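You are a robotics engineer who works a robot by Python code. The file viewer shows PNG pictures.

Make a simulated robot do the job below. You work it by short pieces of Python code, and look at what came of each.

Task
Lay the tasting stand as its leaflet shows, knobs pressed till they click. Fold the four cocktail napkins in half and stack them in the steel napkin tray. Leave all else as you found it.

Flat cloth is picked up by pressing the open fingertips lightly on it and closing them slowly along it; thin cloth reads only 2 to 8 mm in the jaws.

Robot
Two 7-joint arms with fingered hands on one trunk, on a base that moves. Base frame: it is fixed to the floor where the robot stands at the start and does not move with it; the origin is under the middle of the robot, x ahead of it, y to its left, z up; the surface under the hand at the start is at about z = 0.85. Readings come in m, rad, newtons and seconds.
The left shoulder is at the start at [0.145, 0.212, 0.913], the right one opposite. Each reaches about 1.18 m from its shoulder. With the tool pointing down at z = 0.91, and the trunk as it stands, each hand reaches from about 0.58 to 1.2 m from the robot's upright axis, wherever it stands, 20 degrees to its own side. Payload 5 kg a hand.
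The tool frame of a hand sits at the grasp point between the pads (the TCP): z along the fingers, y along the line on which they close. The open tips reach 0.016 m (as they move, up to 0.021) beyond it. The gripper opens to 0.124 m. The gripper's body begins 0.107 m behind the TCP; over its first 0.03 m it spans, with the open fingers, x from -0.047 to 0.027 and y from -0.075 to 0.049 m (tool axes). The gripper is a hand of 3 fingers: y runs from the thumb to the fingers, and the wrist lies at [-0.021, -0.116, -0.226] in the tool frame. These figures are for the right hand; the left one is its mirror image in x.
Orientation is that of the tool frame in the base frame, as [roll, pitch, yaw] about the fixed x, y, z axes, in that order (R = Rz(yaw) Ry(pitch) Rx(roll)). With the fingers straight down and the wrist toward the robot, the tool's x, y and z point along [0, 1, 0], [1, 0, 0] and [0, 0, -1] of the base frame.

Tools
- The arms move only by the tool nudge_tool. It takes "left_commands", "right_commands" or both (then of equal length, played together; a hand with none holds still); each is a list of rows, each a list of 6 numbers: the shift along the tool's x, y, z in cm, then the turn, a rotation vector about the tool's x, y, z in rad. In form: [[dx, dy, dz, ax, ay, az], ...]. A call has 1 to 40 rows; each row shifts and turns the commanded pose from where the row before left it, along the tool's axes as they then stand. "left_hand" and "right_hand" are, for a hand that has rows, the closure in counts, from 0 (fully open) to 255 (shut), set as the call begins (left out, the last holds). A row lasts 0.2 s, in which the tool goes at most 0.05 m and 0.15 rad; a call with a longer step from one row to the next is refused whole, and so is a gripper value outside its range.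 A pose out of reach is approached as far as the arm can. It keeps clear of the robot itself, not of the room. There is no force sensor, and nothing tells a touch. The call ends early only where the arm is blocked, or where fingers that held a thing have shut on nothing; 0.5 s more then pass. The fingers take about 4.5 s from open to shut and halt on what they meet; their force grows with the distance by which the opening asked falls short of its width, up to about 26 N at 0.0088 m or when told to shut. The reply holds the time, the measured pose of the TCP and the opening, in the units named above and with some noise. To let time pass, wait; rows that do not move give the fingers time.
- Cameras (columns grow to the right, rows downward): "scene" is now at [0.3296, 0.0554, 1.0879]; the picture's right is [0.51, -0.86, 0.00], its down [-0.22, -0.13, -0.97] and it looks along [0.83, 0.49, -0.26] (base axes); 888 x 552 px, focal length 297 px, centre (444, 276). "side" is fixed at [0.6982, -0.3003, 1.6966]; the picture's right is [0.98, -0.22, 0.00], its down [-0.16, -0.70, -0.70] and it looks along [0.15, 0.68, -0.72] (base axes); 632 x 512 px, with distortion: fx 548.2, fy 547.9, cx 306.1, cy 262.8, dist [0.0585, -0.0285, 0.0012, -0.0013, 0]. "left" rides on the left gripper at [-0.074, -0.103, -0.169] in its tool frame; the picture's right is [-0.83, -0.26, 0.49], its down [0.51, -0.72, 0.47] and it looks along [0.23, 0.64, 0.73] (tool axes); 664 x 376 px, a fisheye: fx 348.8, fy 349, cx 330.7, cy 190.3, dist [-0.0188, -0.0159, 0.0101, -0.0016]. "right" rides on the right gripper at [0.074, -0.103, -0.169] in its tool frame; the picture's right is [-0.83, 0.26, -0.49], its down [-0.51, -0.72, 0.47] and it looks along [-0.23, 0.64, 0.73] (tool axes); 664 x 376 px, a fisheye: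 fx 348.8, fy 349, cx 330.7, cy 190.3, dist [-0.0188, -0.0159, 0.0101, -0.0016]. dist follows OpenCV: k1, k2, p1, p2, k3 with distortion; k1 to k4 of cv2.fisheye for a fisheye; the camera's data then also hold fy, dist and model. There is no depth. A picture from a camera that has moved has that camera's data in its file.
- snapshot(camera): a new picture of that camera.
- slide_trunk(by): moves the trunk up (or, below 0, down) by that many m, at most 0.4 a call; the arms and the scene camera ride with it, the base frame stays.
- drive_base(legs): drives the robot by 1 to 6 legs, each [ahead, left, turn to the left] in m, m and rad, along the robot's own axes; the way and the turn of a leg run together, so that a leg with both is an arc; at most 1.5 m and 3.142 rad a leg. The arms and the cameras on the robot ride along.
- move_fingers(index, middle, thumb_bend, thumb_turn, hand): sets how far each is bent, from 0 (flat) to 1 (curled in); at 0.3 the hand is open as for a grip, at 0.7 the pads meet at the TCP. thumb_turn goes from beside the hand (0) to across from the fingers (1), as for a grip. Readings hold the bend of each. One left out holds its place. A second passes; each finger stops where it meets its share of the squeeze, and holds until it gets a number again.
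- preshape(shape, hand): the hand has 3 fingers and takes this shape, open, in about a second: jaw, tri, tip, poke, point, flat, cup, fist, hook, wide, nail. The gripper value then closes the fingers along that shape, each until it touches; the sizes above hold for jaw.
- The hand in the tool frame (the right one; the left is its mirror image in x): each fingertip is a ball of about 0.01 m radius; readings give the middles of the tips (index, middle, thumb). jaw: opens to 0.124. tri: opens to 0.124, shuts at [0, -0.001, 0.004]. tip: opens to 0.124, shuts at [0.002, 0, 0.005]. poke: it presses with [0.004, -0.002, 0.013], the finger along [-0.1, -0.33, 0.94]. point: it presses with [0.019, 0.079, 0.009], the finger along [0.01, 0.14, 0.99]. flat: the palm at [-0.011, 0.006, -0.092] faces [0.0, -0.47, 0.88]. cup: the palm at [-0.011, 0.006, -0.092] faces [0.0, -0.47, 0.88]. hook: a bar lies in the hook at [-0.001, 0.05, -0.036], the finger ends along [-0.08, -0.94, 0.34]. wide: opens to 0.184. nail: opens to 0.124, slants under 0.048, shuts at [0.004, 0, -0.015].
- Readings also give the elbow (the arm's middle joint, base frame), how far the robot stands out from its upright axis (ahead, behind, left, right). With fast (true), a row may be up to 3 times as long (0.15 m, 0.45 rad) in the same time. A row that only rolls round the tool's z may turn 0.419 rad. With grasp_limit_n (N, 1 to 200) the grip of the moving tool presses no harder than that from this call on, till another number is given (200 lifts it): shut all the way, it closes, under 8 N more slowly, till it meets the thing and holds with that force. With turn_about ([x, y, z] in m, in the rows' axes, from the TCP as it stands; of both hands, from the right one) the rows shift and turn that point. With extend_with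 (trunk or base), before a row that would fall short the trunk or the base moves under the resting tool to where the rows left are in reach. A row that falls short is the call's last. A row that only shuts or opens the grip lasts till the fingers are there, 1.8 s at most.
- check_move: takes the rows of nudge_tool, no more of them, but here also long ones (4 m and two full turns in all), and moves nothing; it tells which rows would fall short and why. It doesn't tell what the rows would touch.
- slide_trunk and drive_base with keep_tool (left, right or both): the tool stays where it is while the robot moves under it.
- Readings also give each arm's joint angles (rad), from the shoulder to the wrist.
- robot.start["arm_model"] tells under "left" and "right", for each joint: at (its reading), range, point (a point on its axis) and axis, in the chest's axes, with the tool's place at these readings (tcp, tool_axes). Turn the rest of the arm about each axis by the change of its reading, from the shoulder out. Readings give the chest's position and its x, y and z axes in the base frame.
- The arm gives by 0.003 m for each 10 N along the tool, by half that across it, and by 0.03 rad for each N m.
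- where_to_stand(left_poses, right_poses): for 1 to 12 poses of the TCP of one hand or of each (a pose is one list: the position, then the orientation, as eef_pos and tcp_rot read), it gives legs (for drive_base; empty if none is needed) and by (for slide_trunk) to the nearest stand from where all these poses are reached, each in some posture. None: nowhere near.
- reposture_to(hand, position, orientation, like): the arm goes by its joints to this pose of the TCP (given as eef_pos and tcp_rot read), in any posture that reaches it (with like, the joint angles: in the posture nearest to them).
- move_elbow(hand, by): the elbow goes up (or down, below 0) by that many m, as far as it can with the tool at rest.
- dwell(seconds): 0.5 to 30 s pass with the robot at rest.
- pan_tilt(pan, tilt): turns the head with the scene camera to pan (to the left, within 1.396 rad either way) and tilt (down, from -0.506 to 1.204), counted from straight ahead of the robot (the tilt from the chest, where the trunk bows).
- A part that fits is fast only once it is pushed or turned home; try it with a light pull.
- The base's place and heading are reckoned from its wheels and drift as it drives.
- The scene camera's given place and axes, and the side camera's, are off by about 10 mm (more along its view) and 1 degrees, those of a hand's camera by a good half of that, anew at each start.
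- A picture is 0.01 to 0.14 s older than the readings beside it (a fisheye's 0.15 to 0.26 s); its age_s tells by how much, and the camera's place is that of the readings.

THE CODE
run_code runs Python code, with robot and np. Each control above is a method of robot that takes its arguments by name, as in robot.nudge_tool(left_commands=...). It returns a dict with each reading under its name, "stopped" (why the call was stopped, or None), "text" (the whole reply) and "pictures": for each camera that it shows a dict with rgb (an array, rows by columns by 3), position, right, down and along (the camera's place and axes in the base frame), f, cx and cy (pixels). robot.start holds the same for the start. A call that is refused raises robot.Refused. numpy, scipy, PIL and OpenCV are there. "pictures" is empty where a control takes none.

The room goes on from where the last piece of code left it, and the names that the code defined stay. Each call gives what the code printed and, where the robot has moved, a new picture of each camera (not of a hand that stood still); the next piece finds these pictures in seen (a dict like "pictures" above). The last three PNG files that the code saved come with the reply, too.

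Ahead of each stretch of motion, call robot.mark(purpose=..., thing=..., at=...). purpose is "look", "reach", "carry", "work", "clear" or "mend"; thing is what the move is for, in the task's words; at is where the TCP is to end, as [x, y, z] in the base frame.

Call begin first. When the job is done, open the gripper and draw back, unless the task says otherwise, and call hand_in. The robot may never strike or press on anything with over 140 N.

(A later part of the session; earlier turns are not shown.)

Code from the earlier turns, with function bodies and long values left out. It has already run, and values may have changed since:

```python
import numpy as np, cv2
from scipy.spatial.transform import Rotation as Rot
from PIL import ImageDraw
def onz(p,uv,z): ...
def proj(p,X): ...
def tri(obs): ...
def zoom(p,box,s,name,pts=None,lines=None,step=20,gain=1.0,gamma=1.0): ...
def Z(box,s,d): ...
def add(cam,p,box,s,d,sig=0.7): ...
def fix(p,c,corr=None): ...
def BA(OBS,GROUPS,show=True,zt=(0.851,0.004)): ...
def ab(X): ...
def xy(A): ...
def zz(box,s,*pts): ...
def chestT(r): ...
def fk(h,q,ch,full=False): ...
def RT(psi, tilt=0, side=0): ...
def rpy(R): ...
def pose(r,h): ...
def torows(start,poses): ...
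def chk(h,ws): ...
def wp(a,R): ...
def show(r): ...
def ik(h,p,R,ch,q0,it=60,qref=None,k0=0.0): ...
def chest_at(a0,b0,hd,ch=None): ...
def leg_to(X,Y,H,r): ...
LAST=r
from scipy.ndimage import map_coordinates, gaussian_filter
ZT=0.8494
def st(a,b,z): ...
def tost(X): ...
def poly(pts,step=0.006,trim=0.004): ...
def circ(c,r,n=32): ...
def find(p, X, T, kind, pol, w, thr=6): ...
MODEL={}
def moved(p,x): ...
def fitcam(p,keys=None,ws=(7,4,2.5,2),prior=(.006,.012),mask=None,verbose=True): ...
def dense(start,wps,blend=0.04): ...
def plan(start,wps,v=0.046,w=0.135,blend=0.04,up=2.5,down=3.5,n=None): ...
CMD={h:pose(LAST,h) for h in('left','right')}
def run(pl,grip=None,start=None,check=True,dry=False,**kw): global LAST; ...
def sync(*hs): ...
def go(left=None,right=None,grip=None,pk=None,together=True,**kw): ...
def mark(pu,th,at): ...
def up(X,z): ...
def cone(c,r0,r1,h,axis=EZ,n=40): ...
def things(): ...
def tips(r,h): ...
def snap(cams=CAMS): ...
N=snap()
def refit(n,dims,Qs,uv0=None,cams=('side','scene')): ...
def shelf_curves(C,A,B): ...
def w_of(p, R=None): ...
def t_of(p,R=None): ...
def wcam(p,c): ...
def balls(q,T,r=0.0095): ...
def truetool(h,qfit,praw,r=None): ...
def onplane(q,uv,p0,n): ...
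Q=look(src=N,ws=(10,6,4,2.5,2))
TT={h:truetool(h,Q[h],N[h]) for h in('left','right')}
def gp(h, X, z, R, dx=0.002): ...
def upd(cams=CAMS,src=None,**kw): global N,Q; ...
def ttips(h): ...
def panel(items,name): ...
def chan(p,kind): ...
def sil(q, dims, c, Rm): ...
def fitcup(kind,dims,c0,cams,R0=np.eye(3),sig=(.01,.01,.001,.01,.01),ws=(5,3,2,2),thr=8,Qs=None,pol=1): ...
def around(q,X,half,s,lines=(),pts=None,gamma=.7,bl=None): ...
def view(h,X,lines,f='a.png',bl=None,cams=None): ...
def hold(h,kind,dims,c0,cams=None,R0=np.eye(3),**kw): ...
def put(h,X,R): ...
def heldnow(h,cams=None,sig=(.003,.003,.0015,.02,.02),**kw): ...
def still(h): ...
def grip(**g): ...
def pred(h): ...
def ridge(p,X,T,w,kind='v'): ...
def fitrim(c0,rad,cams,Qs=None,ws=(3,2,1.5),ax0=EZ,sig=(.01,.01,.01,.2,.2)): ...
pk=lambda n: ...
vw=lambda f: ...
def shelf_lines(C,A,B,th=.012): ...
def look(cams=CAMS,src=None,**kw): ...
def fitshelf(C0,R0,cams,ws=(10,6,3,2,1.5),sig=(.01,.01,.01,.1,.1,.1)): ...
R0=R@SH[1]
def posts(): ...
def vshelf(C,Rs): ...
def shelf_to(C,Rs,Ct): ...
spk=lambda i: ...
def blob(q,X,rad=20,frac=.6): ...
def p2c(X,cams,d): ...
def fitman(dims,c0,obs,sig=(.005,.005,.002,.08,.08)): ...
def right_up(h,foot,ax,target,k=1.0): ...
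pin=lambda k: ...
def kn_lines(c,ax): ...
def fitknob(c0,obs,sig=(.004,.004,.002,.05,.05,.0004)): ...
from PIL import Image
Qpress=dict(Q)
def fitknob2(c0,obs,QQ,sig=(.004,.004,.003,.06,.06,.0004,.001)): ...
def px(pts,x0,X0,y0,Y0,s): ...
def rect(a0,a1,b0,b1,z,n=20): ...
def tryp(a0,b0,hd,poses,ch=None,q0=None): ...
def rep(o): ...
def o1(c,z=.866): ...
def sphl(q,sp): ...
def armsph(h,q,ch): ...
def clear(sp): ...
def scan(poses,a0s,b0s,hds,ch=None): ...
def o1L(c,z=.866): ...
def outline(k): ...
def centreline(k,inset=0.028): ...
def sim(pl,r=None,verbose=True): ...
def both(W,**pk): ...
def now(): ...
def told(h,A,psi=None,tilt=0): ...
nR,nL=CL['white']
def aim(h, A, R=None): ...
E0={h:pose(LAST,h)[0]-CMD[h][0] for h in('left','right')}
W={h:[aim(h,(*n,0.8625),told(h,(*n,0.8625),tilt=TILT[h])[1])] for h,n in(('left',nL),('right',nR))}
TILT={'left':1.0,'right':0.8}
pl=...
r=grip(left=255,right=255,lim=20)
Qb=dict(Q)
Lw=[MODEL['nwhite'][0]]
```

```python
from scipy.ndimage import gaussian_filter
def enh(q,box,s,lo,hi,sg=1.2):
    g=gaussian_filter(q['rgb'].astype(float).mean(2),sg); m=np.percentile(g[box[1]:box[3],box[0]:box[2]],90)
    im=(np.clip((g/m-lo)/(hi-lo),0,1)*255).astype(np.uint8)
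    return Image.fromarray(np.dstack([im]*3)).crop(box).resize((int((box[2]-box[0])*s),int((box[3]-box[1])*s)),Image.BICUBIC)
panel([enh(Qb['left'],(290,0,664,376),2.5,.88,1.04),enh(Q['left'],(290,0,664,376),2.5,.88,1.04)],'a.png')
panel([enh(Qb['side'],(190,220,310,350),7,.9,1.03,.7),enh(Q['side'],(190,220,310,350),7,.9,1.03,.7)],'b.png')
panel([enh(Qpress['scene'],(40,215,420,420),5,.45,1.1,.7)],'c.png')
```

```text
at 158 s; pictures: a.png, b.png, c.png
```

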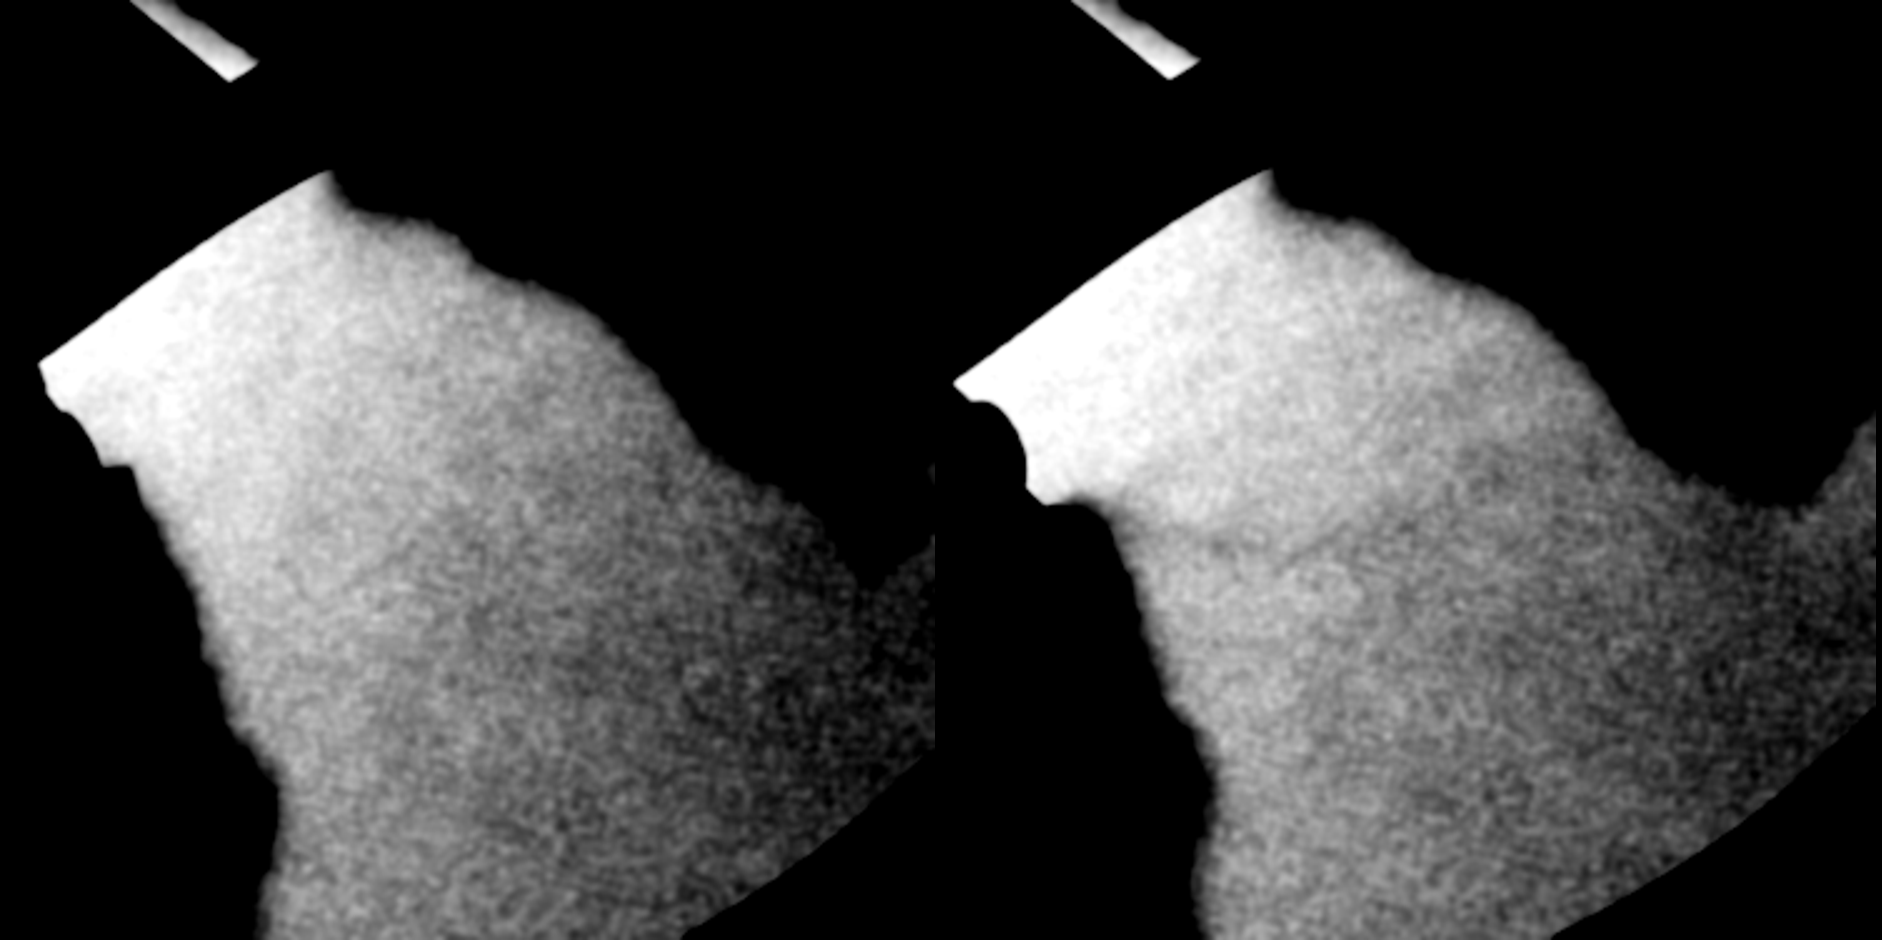

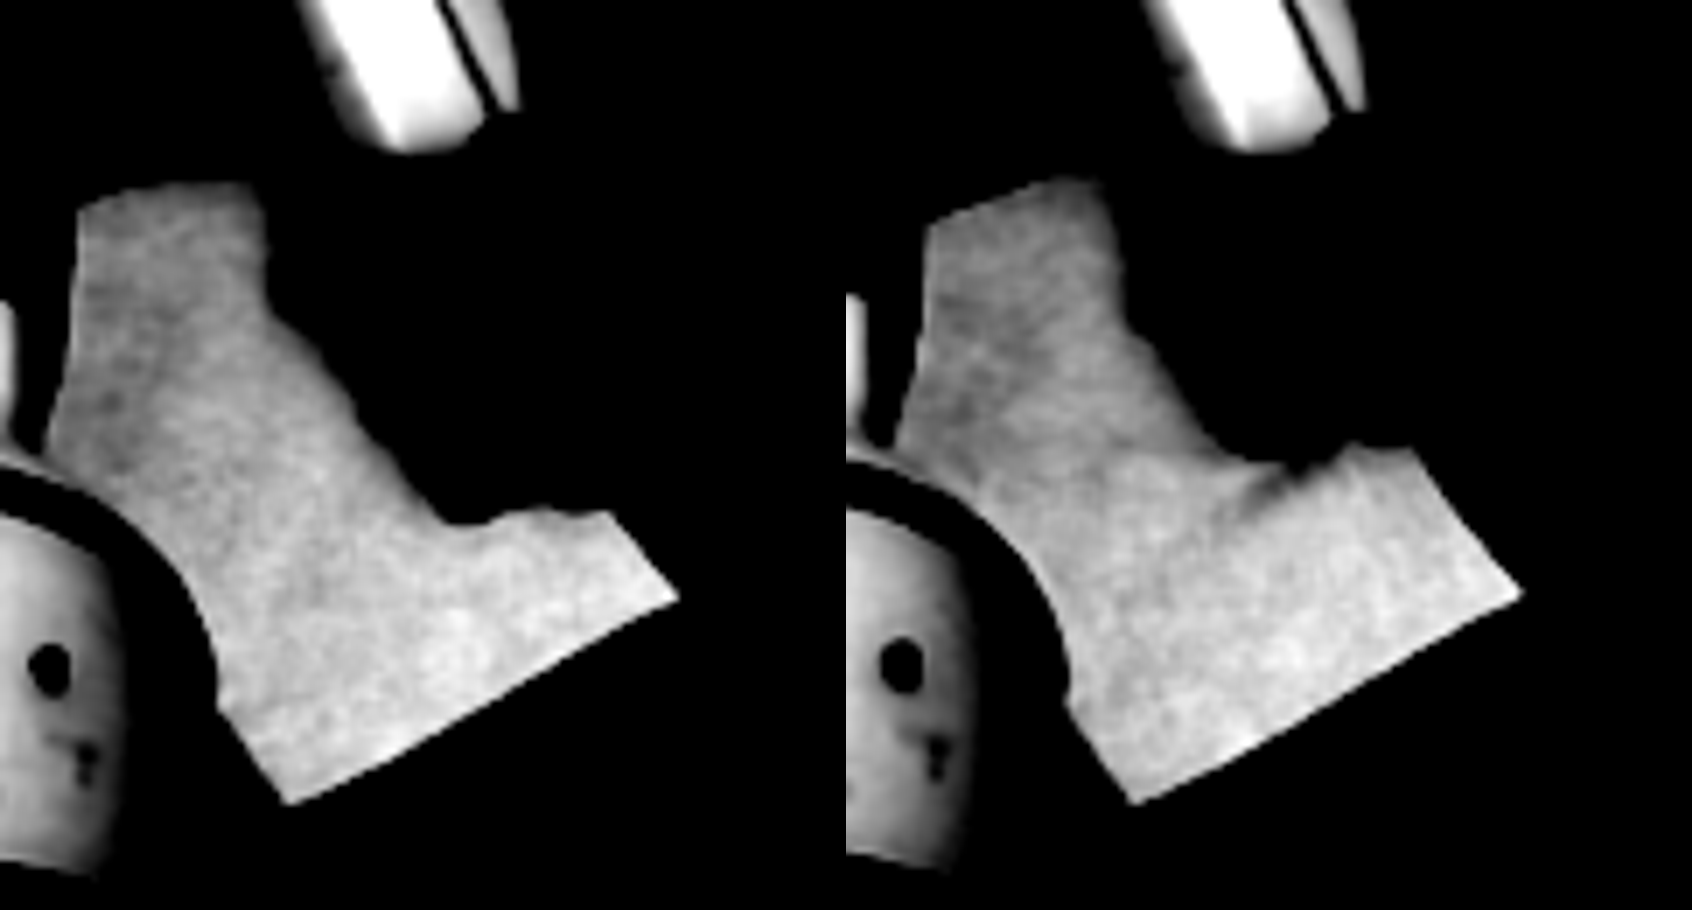

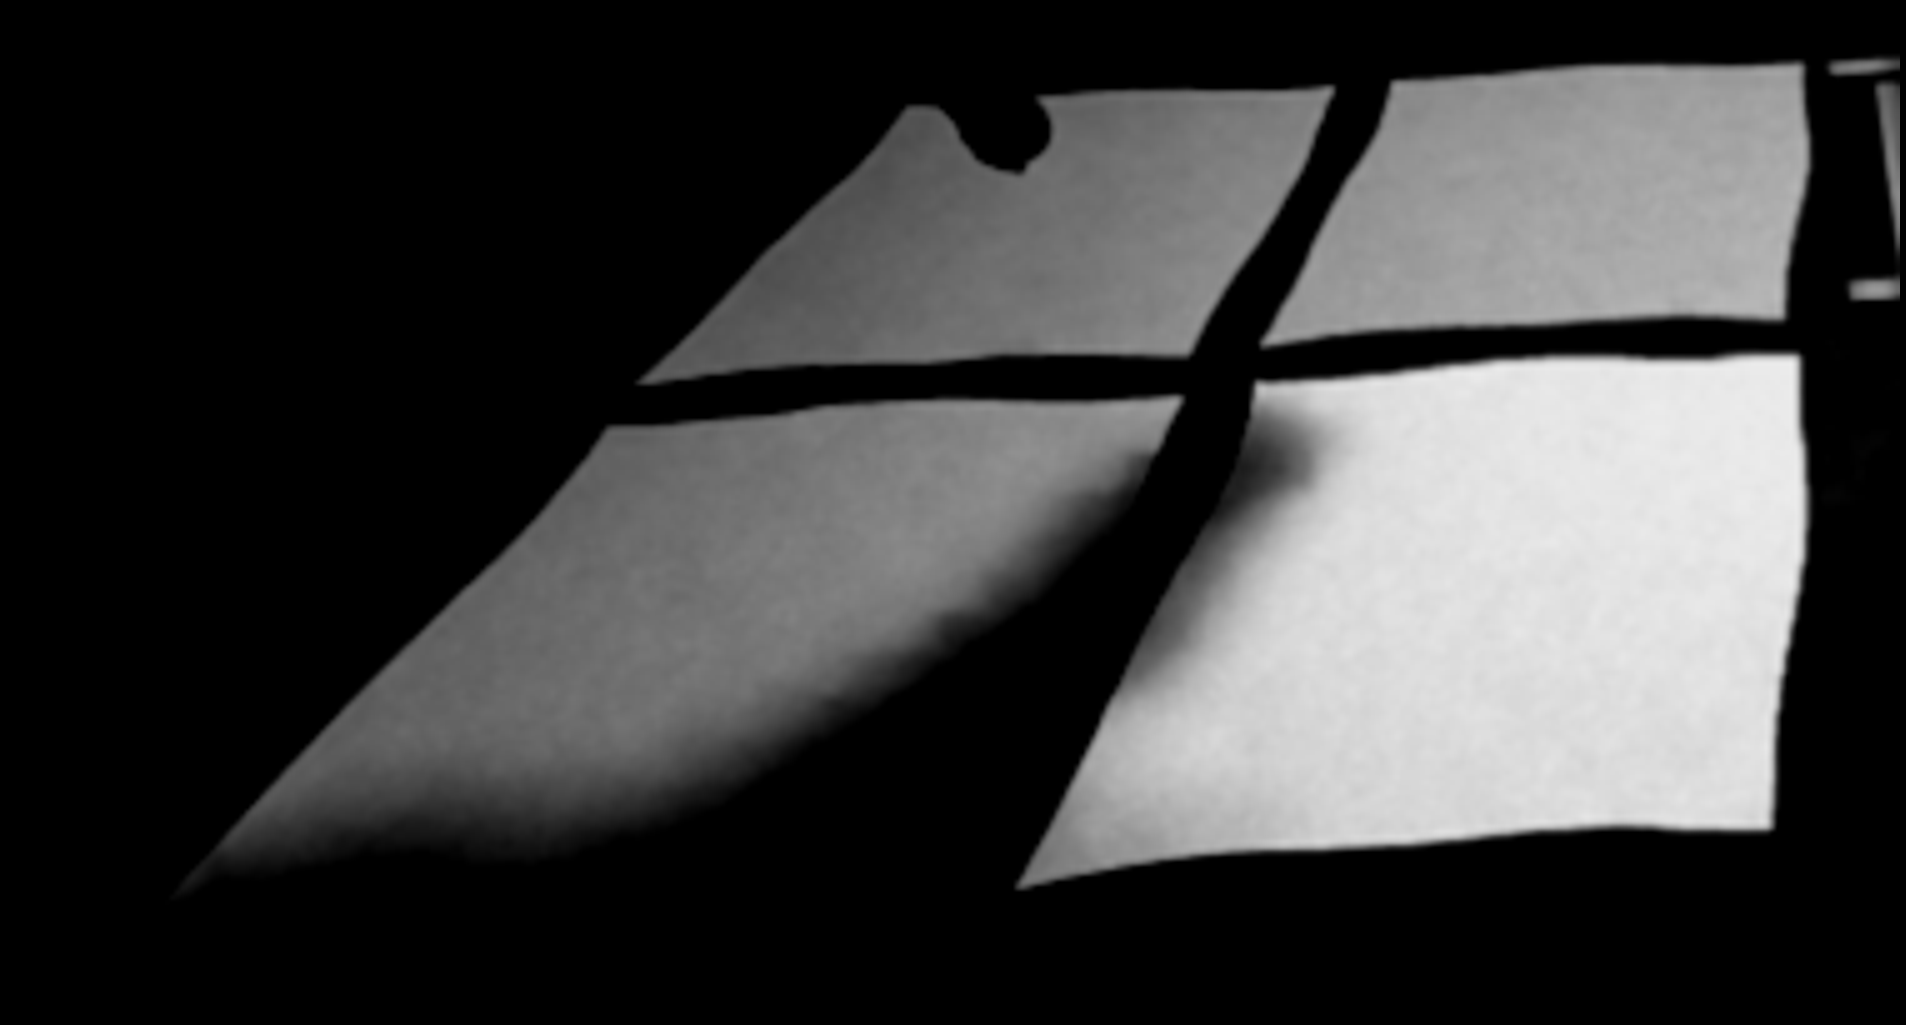

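```python
mark('work','white napkin: lift the pinch',CMD['right'][0]+[0,0,0.02])
pl={h:[(CMD[h][0]+[0,0,d],CMD[h][1]) for d in(0.003,0.008,0.015,0.02)] for h in('left','right')}
r=run(pl,check=False)
for h in('left','right'): print(r[h+'_fingertips'])
WN=MODEL.pop('nwhite')
upd(ws=(8,5,3,2))
panel([zoom(Q['left'],(270,130,420,376),4,'/tmp/t.bmp',gamma=.8),zoom(Q['right'],(220,110,400,376),4,'/tmp/t.bmp',gamma=.7)],'a.png')
panel([zoom(Q['scene'],(230,270,410,400),6,'/tmp/t.bmp',lines=[proj(Q['scene'],Lw[0])]),zoom(Q['side'],(190,220,310,350),6,'/tmp/t.bmp',lines=[proj(Q['side'],Lw[0])])],'c.png')
```

```text
left n 4 t 159.8 at [0.8639 0.2154 0.8881] err mm [ 0.1 -1.2 -2.3] rot [-0.002  0.001 -0.002] gap 0.0 elbow [0.58 0.65 1.16] q [-0.293, 1.548, 0.738, 1.88, 2.023, -0.995, -0.89]
right n 4 t 159.8 at [0.6685 0.2267 0.8874] err mm [ 0.9 -1.4 -0.5] rot [ 0.004 -0.    -0.002] gap 0.0 elbow [ 0.49 -0.29  1.1 ] q [1.983, -0.068, -1.564, 1.71, 1.682, -0.998, -0.422]
[[-0.0094, 0.0056, 0.0065], [0.0164, 0.0061, 0.0049], [0.0021, -0.0082, 0.0033]]
[[0.0074, 0.0035, 0.0054], [-0.0164, 0.005, 0.0055], [-0.0016, -0.0133, 0.0051]]
scene fit n 324 inl 320 med 0.18 x [ 0.0021 -0.0001 -0.0001  0.003  -0.0008  0.0014]
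left fit n 40 inl 39 med 0.04 x [ 0.0052 -0.0003 -0.0012  0.0173  0.0043 -0.0078]
right fit n 48 inl 46 med 0.09 x [ 0.0058  0.002  -0.0099  0.0075  0.0132  0.0016]
left true [0.8683 0.2187 0.885 ] off mm [ 4.4  3.3 -3.1] rot [ 0.0177 -0.0019 -0.0043]
right true [0.6729 0.231  0.878 ] off mm [ 4.4  4.3 -9.4] rot [0.0116 0.0098 0.0051]
at 160 s; pictures: scene, right, left, side, a.png, c.png
```

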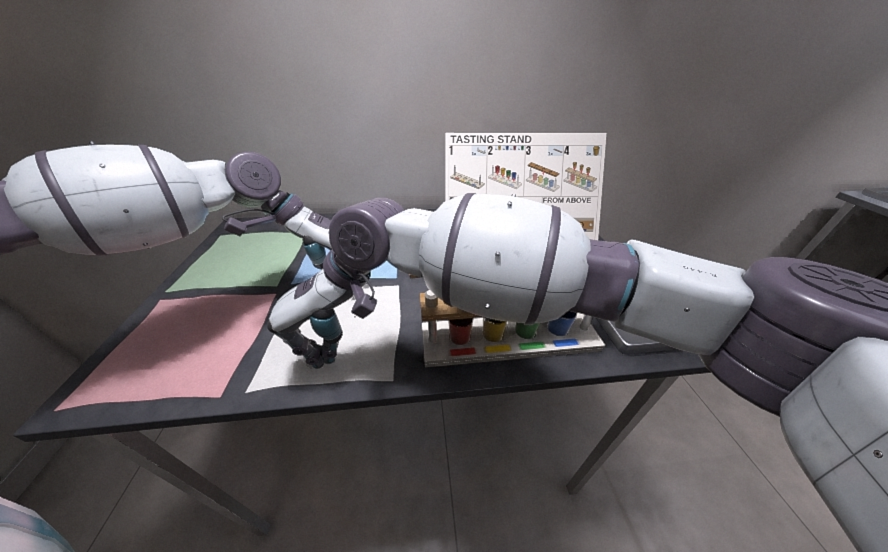

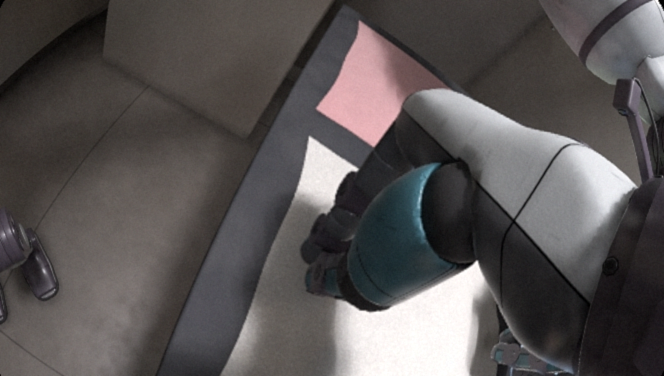

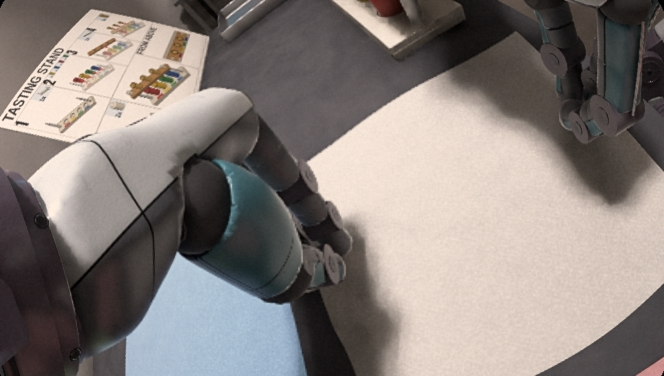

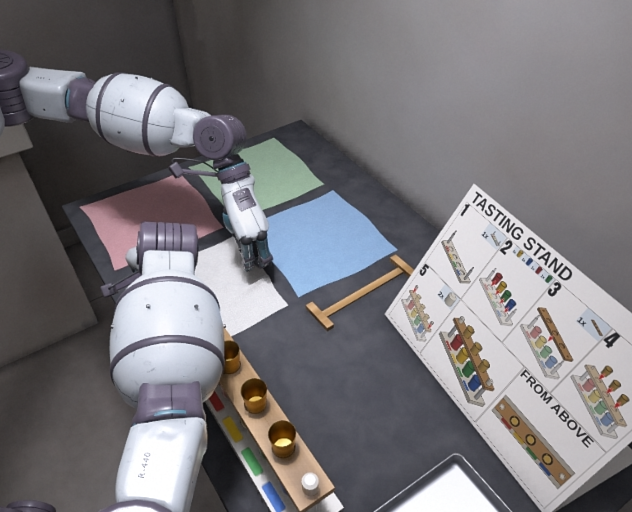

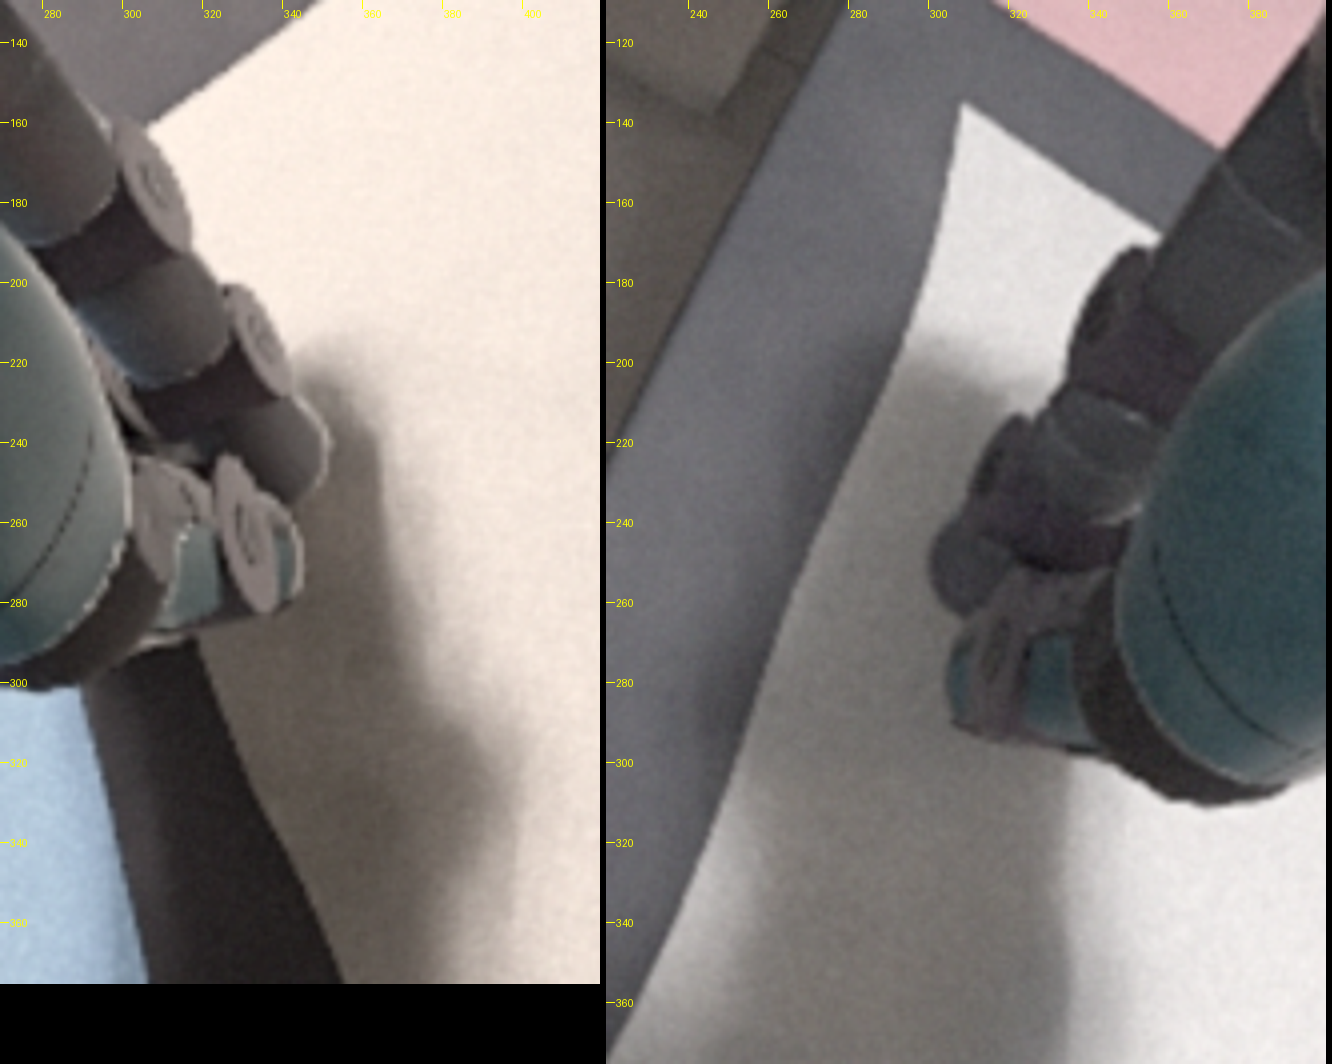

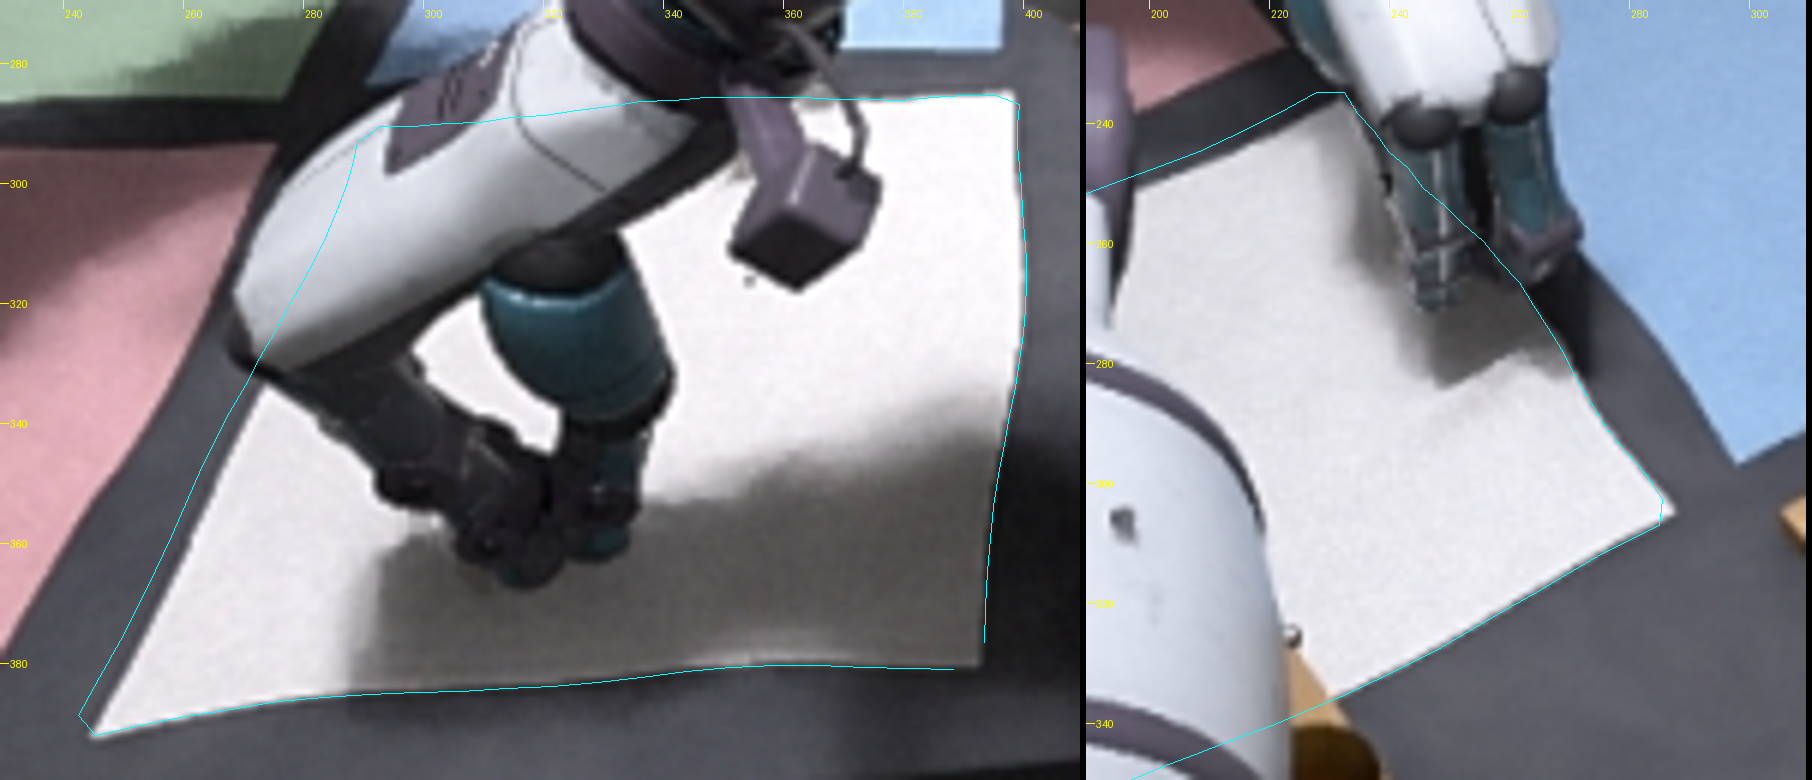

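```python
def ortho(q,a0,a1,b0,b1,z=ZT,res=0.0005,lines=(),gamma=.8):
    A,B=np.meshgrid(np.arange(a1,a0,-res),np.arange(b1,b0,-res),indexing='ij')
    X=xy(np.c_[A.ravel(),B.ravel(),np.full(A.size,z)]); U=proj(q,X).astype(np.float32); U[((X-q['position'])@q['along'])<0.02]=-10
    im=cv2.remap(q['rgb'],U[:,0].reshape(A.shape),U[:,1].reshape(A.shape),cv2.INTER_CUBIC)
    im=(np.clip((im/255.)**gamma,0,1)*255).astype(np.uint8); im=Image.fromarray(im); d=ImageDraw.Draw(im)
    for L in lines:
        P=ab(L); d.line([((b1-b)/res,(a1-a)/res) for a,b,_ in P],fill=(0,255,255))
    for b in np.arange(np.ceil(b0/.05)*.05,b1,.05): d.line([((b1-b)/res,0),((b1-b)/res,8)],fill=(255,255,0)); d.text(((b1-b)/res+2,8),'%.2f'%b,fill=(255,255,0))
    for a in np.arange(np.ceil(a0/.05)*.05,a1,.05): d.line([(0,(a1-a)/res),(8,(a1-a)/res)],fill=(255,255,0)); d.text((10,(a1-a)/res-5),'%.2f'%a,fill=(255,255,0))
    return im
def edgeb(q,a,b0,b1):
    # first strong dark-to-light step walking from b0 (table) to b1 (cloth)
    B=np.linspace(b0,b1,int(abs(b1-b0)/.00025)); g=gaussian_filter(q['rgb'].astype(float).max(2),.5); v=0
    for da in(-.003,0,.003):
        U=proj(q,xy(np.c_[np.full(len(B),a+da),B,np.full(len(B),ZT)])); v=v+map_coordinates(g,[U[:,1],U[:,0]],order=1,mode='nearest')/3
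    d=gaussian_filter(np.gradient(np.log(v+8)),5); return B[d.argmax()]
def wedges(QQ):
    return {'NL':edgeb(QQ['scene'],.665,.368,.29),'FL':edgeb(QQ['side'],.865,.368,.29),'NR':edgeb(QQ['scene'],.665,.085,.17),'FR':edgeb(QQ['side'],.865,.085,.17),'MR':edgeb(QQ['side'],.79,.085,.17)}
pe=lambda QQ:print({k:round(v*1e3,1) for k,v in wedges(QQ).items()})
pe(Qb); pe(Q)
mark('mend','white napkin: open wider for a new pinch',CMD['right'][0]-[0,0,0.018])
r=grip(left=70,right=70,lim=20)
r=grip(left=70,right=70) if r['left_finger_gap']<0.085 else r
```

```text
{'NL': np.float64(351.2), 'FL': np.float64(348.2), 'NR': np.float64(103.3), 'FR': np.float64(99.5), 'MR': np.float64(94.0)}
{'NL': np.float64(344.9), 'FL': np.float64(339.7), 'NR': np.float64(103.8), 'FR': np.float64(100.3), 'MR': np.float64(95.0)}
left n 1 t 161.6 at [0.8641 0.2153 0.8882] err mm [ 0.3 -1.3 -2.2] rot [-0.002  0.001 -0.002] gap 0.0904 elbow [0.58 0.65 1.16] q [-0.293, 1.55, 0.738, 1.88, 2.023, -0.995, -0.89]
right n 1 t 161.6 at [0.6685 0.2267 0.8873] err mm [ 0.9 -1.4 -0.6] rot [ 0.004 -0.    -0.002] gap 0.0902 elbow [ 0.49 -0.29  1.1 ] q [1.983, -0.068, -1.564, 1.709, 1.682, -0.998, -0.422]
left [[-0.0088, 0.0534, 0.0059], [0.0158, 0.0539, 0.0052], [0.0001, -0.0563, 0.004]]
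right [[0.0091, 0.0539, 0.0054], [-0.016, 0.0559, 0.0047], [-0.0002, -0.057, 0.0043]]
at 162 s; pictures: scene, right, left, side
```

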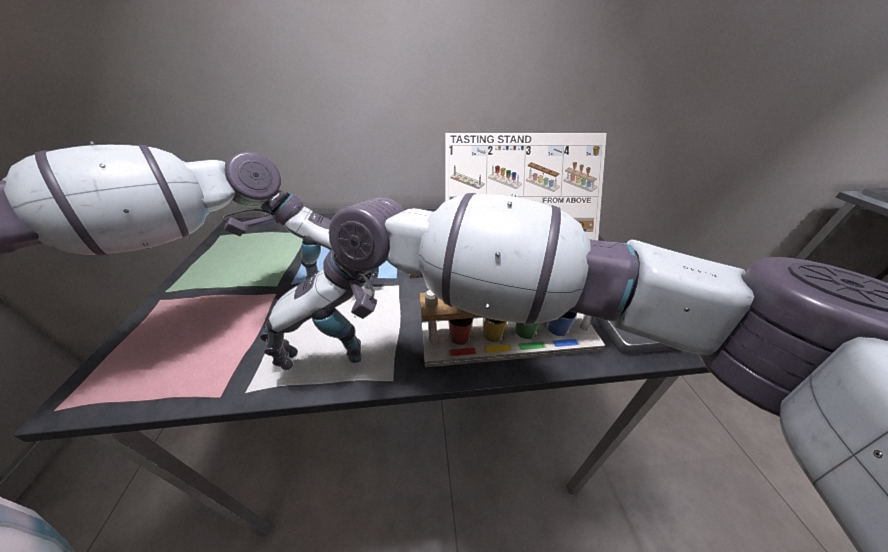

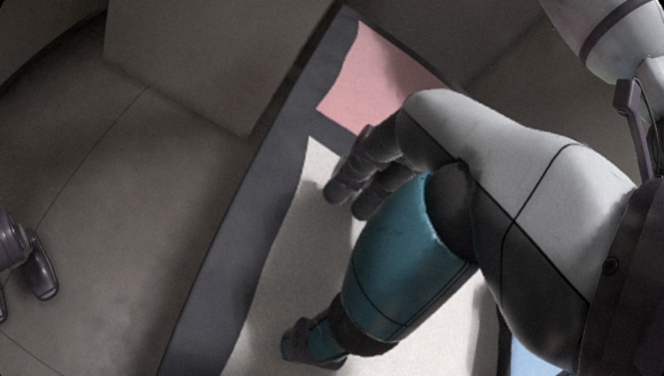

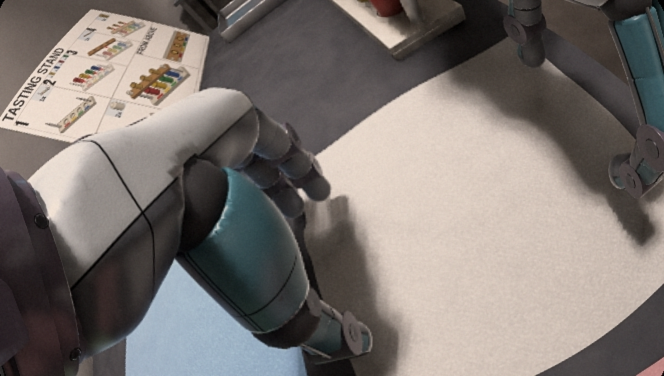

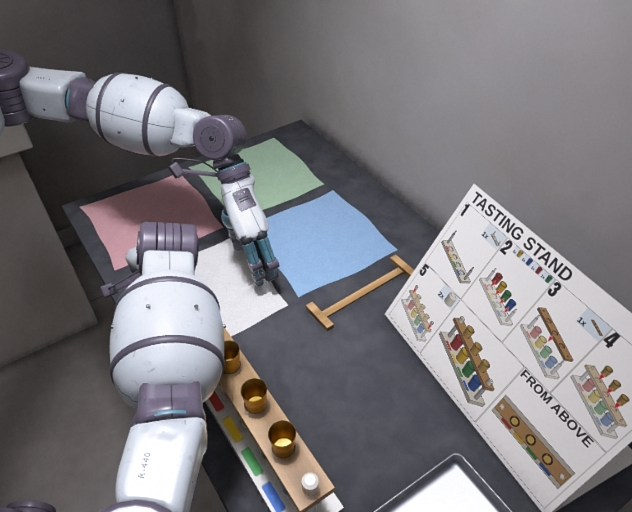

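```python
HS=('left','right')
def rerr(h): return ab(Rot.from_matrix(pose(LAST,h)[1]@CMD[h][1].T).as_rotvec())
def base0():
    global E0,R0
    E0={h:pose(LAST,h)[0]-CMD[h][0] for h in HS}; R0={h:rerr(h) for h in HS}
def load():
    for h in HS: print(h,'z %.4f'%pose(LAST,h)[0][2],'press mm',round((pose(LAST,h)[0]-CMD[h][0]-E0[h])[2]*1e3,1),'roll',round((rerr(h)-R0[h])[0],4),'gap',LAST[h+'_finger_gap'],LAST[h+'_fingertips'])
def quiet(pl,**kw):
    import io,contextlib
    with contextlib.redirect_stdout(io.StringIO()): r=run(pl,check=False,**kw)
    if r['stopped']: print('STOPPED',r['stopped'])
    return r
base0()
ZC={'left':0.8695,'right':0.8680}
pl=both({h:[(up(CMD[h][0][:2],ZC[h]-E0[h][2]),CMD[h][1])] for h in HS},v=0.01,down=4)
r=quiet(pl); load()
```

```text
left z 0.8702 press mm 0.7 roll 0.0 gap 0.0906 [[-0.0088, 0.0534, 0.0059], [0.0158, 0.0539, 0.0052], [0.0001, -0.0563, 0.004]]
right z 0.8687 press mm 0.7 roll 0.0 gap 0.0902 [[0.0091, 0.0539, 0.0054], [-0.016, 0.0559, 0.0047], [-0.0002, -0.057, 0.0043]]
at 163 s; pictures: scene, right, left, side
```

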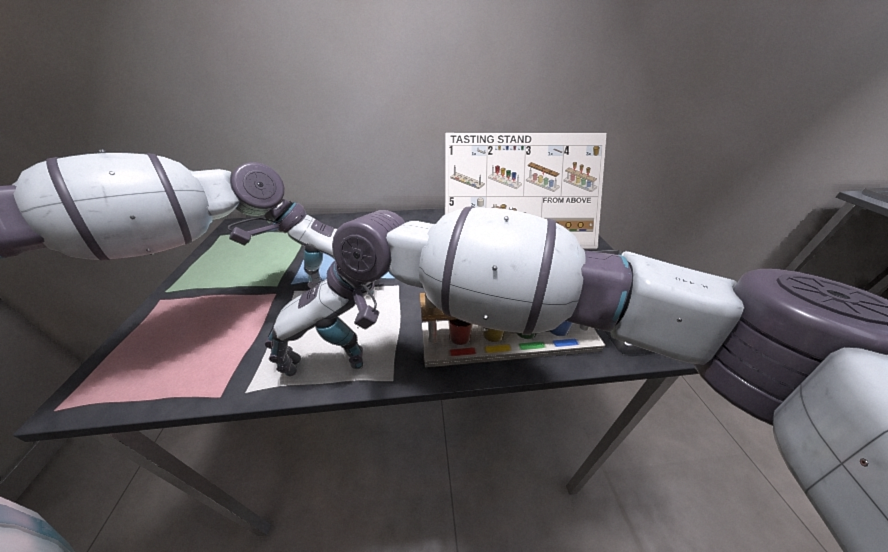

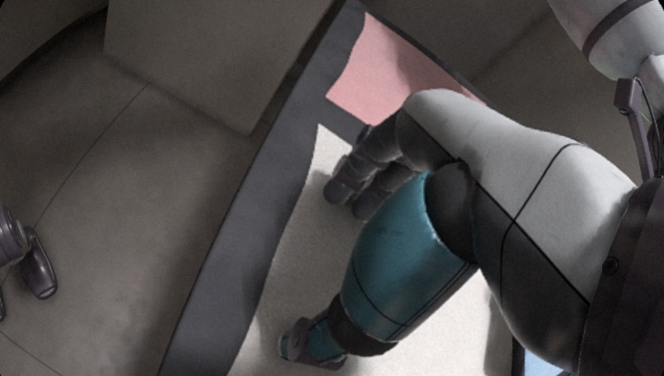

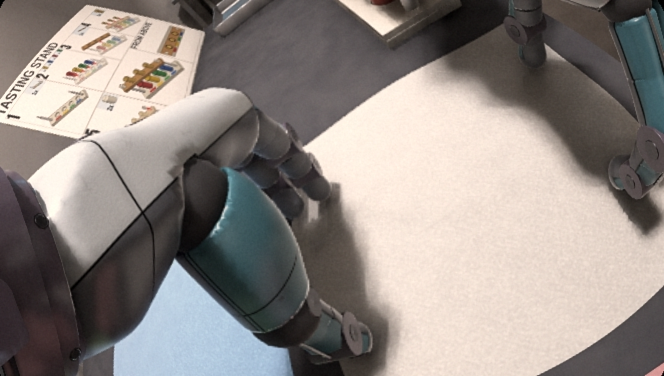

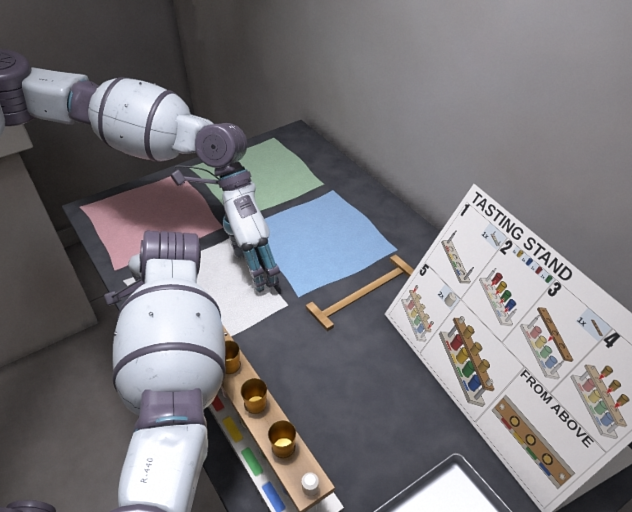

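```python
def cams(cs=('scene','side')):
    global Q,N
    import io,contextlib
    N=snap(cs)
    with contextlib.redirect_stdout(io.StringIO()): Q=look(cs,src=N,ws=(5,3,2))
cams(); pe(Q)
mark('work','white napkin: gather it between the fingertips',CMD['right'][0])
r=quiet({h:still(h) for h in HS},grip={h:95 for h in HS},grasp_limit_n=7); print(r['t']); load(); cams(); pe(Q)
```

```text
{'NL': np.float64(344.9), 'FL': np.float64(339.7), 'NR': np.float64(103.8), 'FR': np.float64(100.3), 'MR': np.float64(95.0)}
164.2
left z 0.8703 press mm 0.8 roll 0.0 gap 0.078 [[-0.0078, 0.0484, 0.005], [0.0162, 0.0495, 0.0049], [0.0006, -0.0505, 0.0045]]
right z 0.8679 press mm -0.1 roll 0.0 gap 0.078 [[0.009, 0.0484, 0.0052], [-0.0149, 0.0481, 0.0052], [0.0003, -0.0504, 0.0039]]
{'NL': np.float64(344.9), 'FL': np.float64(339.4), 'NR': np.float64(101.5), 'FR': np.float64(104.1), 'MR': np.float64(96.0)}
at 164 s; pictures: scene, right, left, side
```

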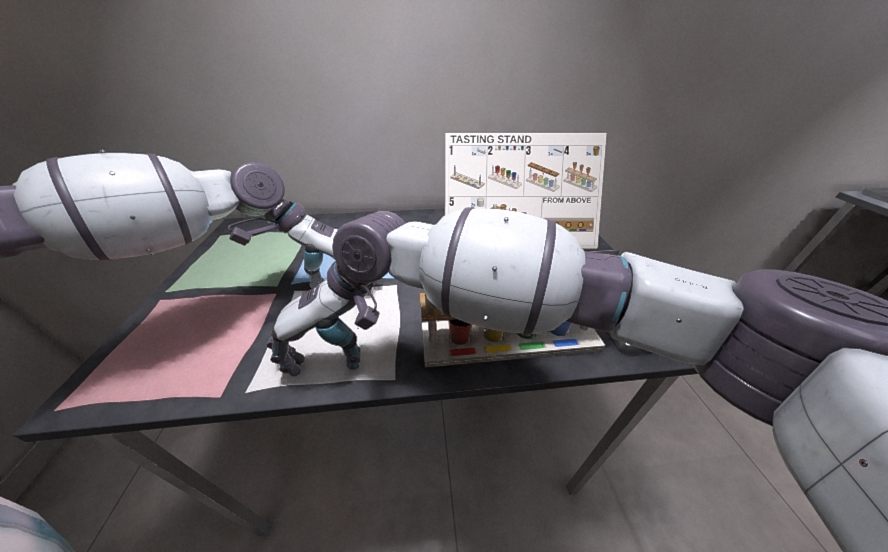

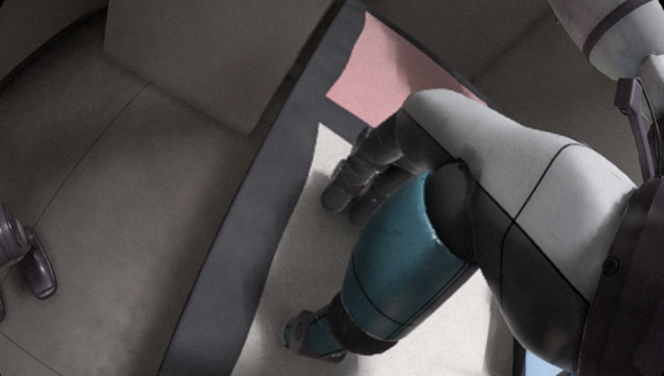

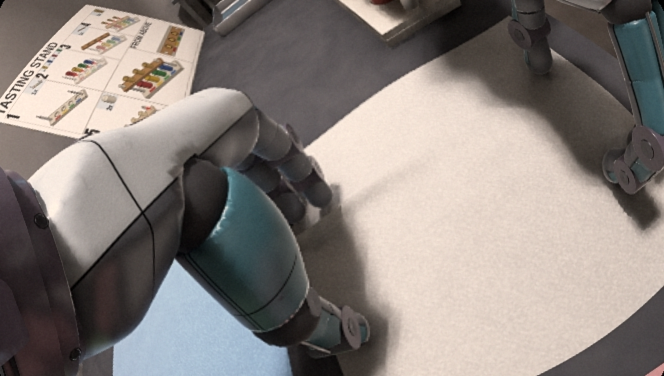

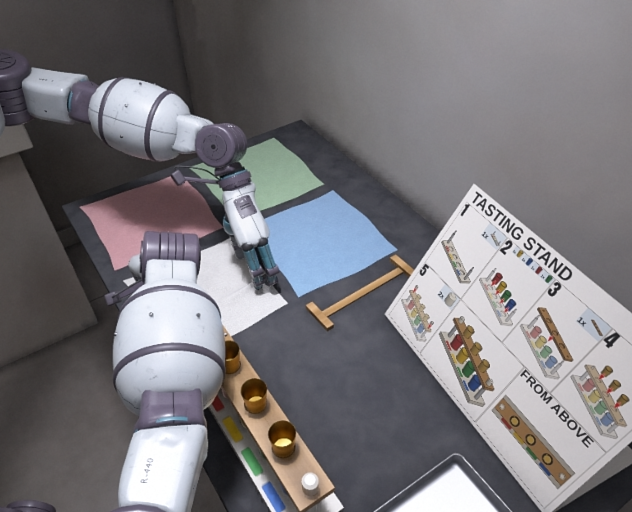

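```python
def adj(**d):
    pl={}
    for h,(dz,dt) in d.items():
        p,R=CMD[h]; pl[h]=[(p+[0,0,dz*1e-3],R@Rot.from_rotvec([-np.radians(dt),0,0]).as_matrix())]
    return pl
def step(cnt,lim=7,**d):
    if d: quiet(adj(**d)); load()
    r=quiet({h:still(h) for h in HS},grip=cnt if isinstance(cnt,dict) else {h:cnt for h in HS},grasp_limit_n=lim); print('t',r['t']); load(); cams(); pe(Q)
step(118,left=(-0.4,0.4),right=(-1.0,0))
```

```text
left z 0.8696 press mm 0.5 roll 0.0 gap 0.0776 [[-0.0078, 0.0484, 0.005], [0.0162, 0.0495, 0.0049], [0.0006, -0.0505, 0.0045]]
right z 0.8679 press mm 0.9 roll 0.0 gap 0.0782 [[0.009, 0.0493, 0.0053], [-0.0149, 0.0481, 0.0052], [0.0003, -0.0504, 0.0039]]
t 165.7
left z 0.8700 press mm 0.9 roll 0.0 gap 0.0576 [[-0.0081, 0.0371, 0.0046], [0.0151, 0.0401, 0.0053], [-0.0002, -0.0393, 0.0038]]
right z 0.8679 press mm 0.9 roll -0.004 gap 0.0598 [[0.0088, 0.0369, 0.0037], [-0.015, 0.0404, 0.0042], [-0.0002, -0.04, 0.0031]]
{'NL': np.float64(335.4), 'FL': np.float64(327.1), 'NR': np.float64(105.3), 'FR': np.float64(114.3), 'MR': np.float64(103.8)}
at 166 s; pictures: scene, right, left, side
```

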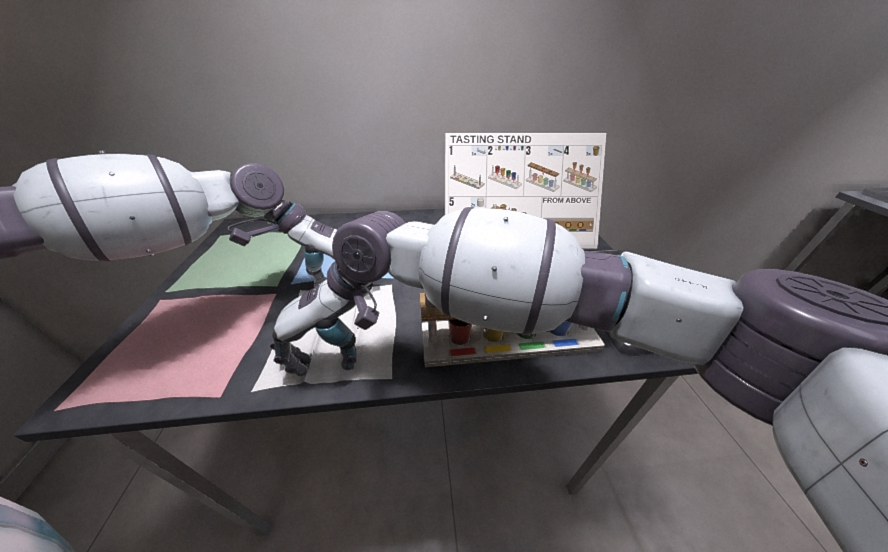

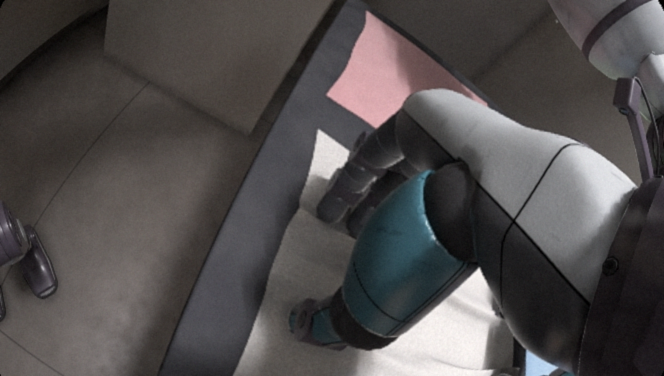

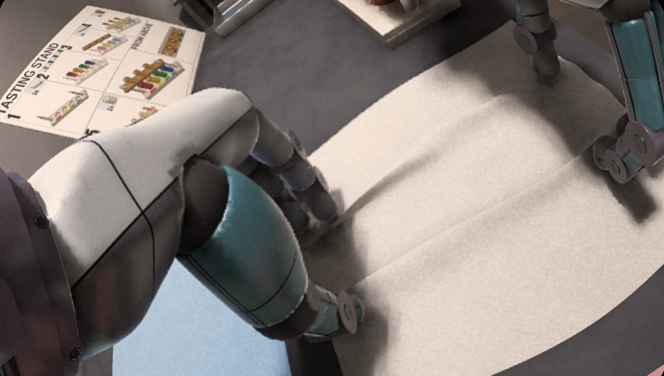

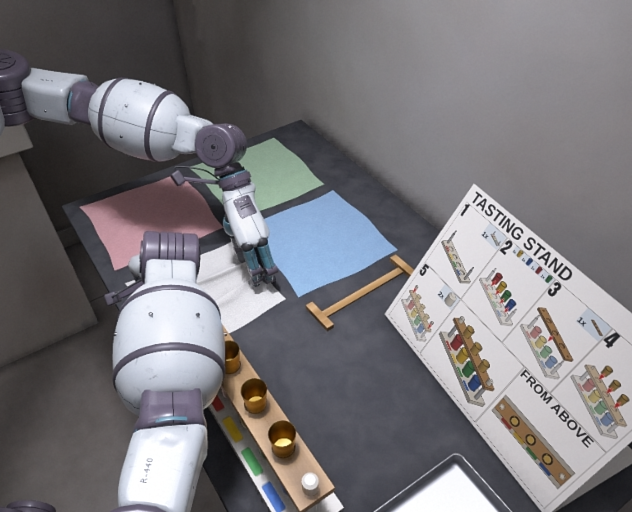

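```python
mark('mend','white napkin: smooth it and reset a narrow pinch',CMD['right'][0])
r=quiet({h:still(h) for h in HS},grip={h:72 for h in HS},grasp_limit_n=7); load(); cams(); pe(Q)
CT={h:CMD[h] for h in HS}
r=quiet({h:[(CT[h][0]+[0,0,d],CT[h][1]) for d in(0.004,0.009)] for h in HS})
r=quiet({h:still(h) for h in HS},grip={h:187 for h in HS},grasp_limit_n=15); load(); cams(); pe(Q)
```

```text
left z 0.8694 press mm 0.3 roll -0.002 gap 0.0908 [[-0.0087, 0.0536, 0.0051], [0.0149, 0.0537, 0.0058], [-0.0004, -0.0561, 0.0039]]
right z 0.8673 press mm 0.3 roll -0.001 gap 0.0892 [[0.0086, 0.0542, 0.0055], [-0.016, 0.0549, 0.005], [-0.0003, -0.0566, 0.004]]
{'NL': np.float64(347.4), 'FL': np.float64(344.7), 'NR': np.float64(105.6), 'FR': np.float64(115.6), 'MR': np.float64(104.6)}
left z 0.8785 press mm 0.4 roll -0.002 gap 0.0328 [[-0.0079, 0.0265, 0.0053], [0.0145, 0.0268, 0.005], [-0.0005, -0.0272, 0.0039]]
right z 0.8760 press mm 0.0 roll -0.001 gap 0.0334 [[0.0092, 0.0251, 0.0057], [-0.0148, 0.0259, 0.0051], [-0.0001, -0.0271, 0.0029]]
{'NL': np.float64(347.7), 'FL': np.float64(344.7), 'NR': np.float64(105.6), 'FR': np.float64(116.3), 'MR': np.float64(104.8)}
at 170 s; pictures: scene, right, left, side
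```

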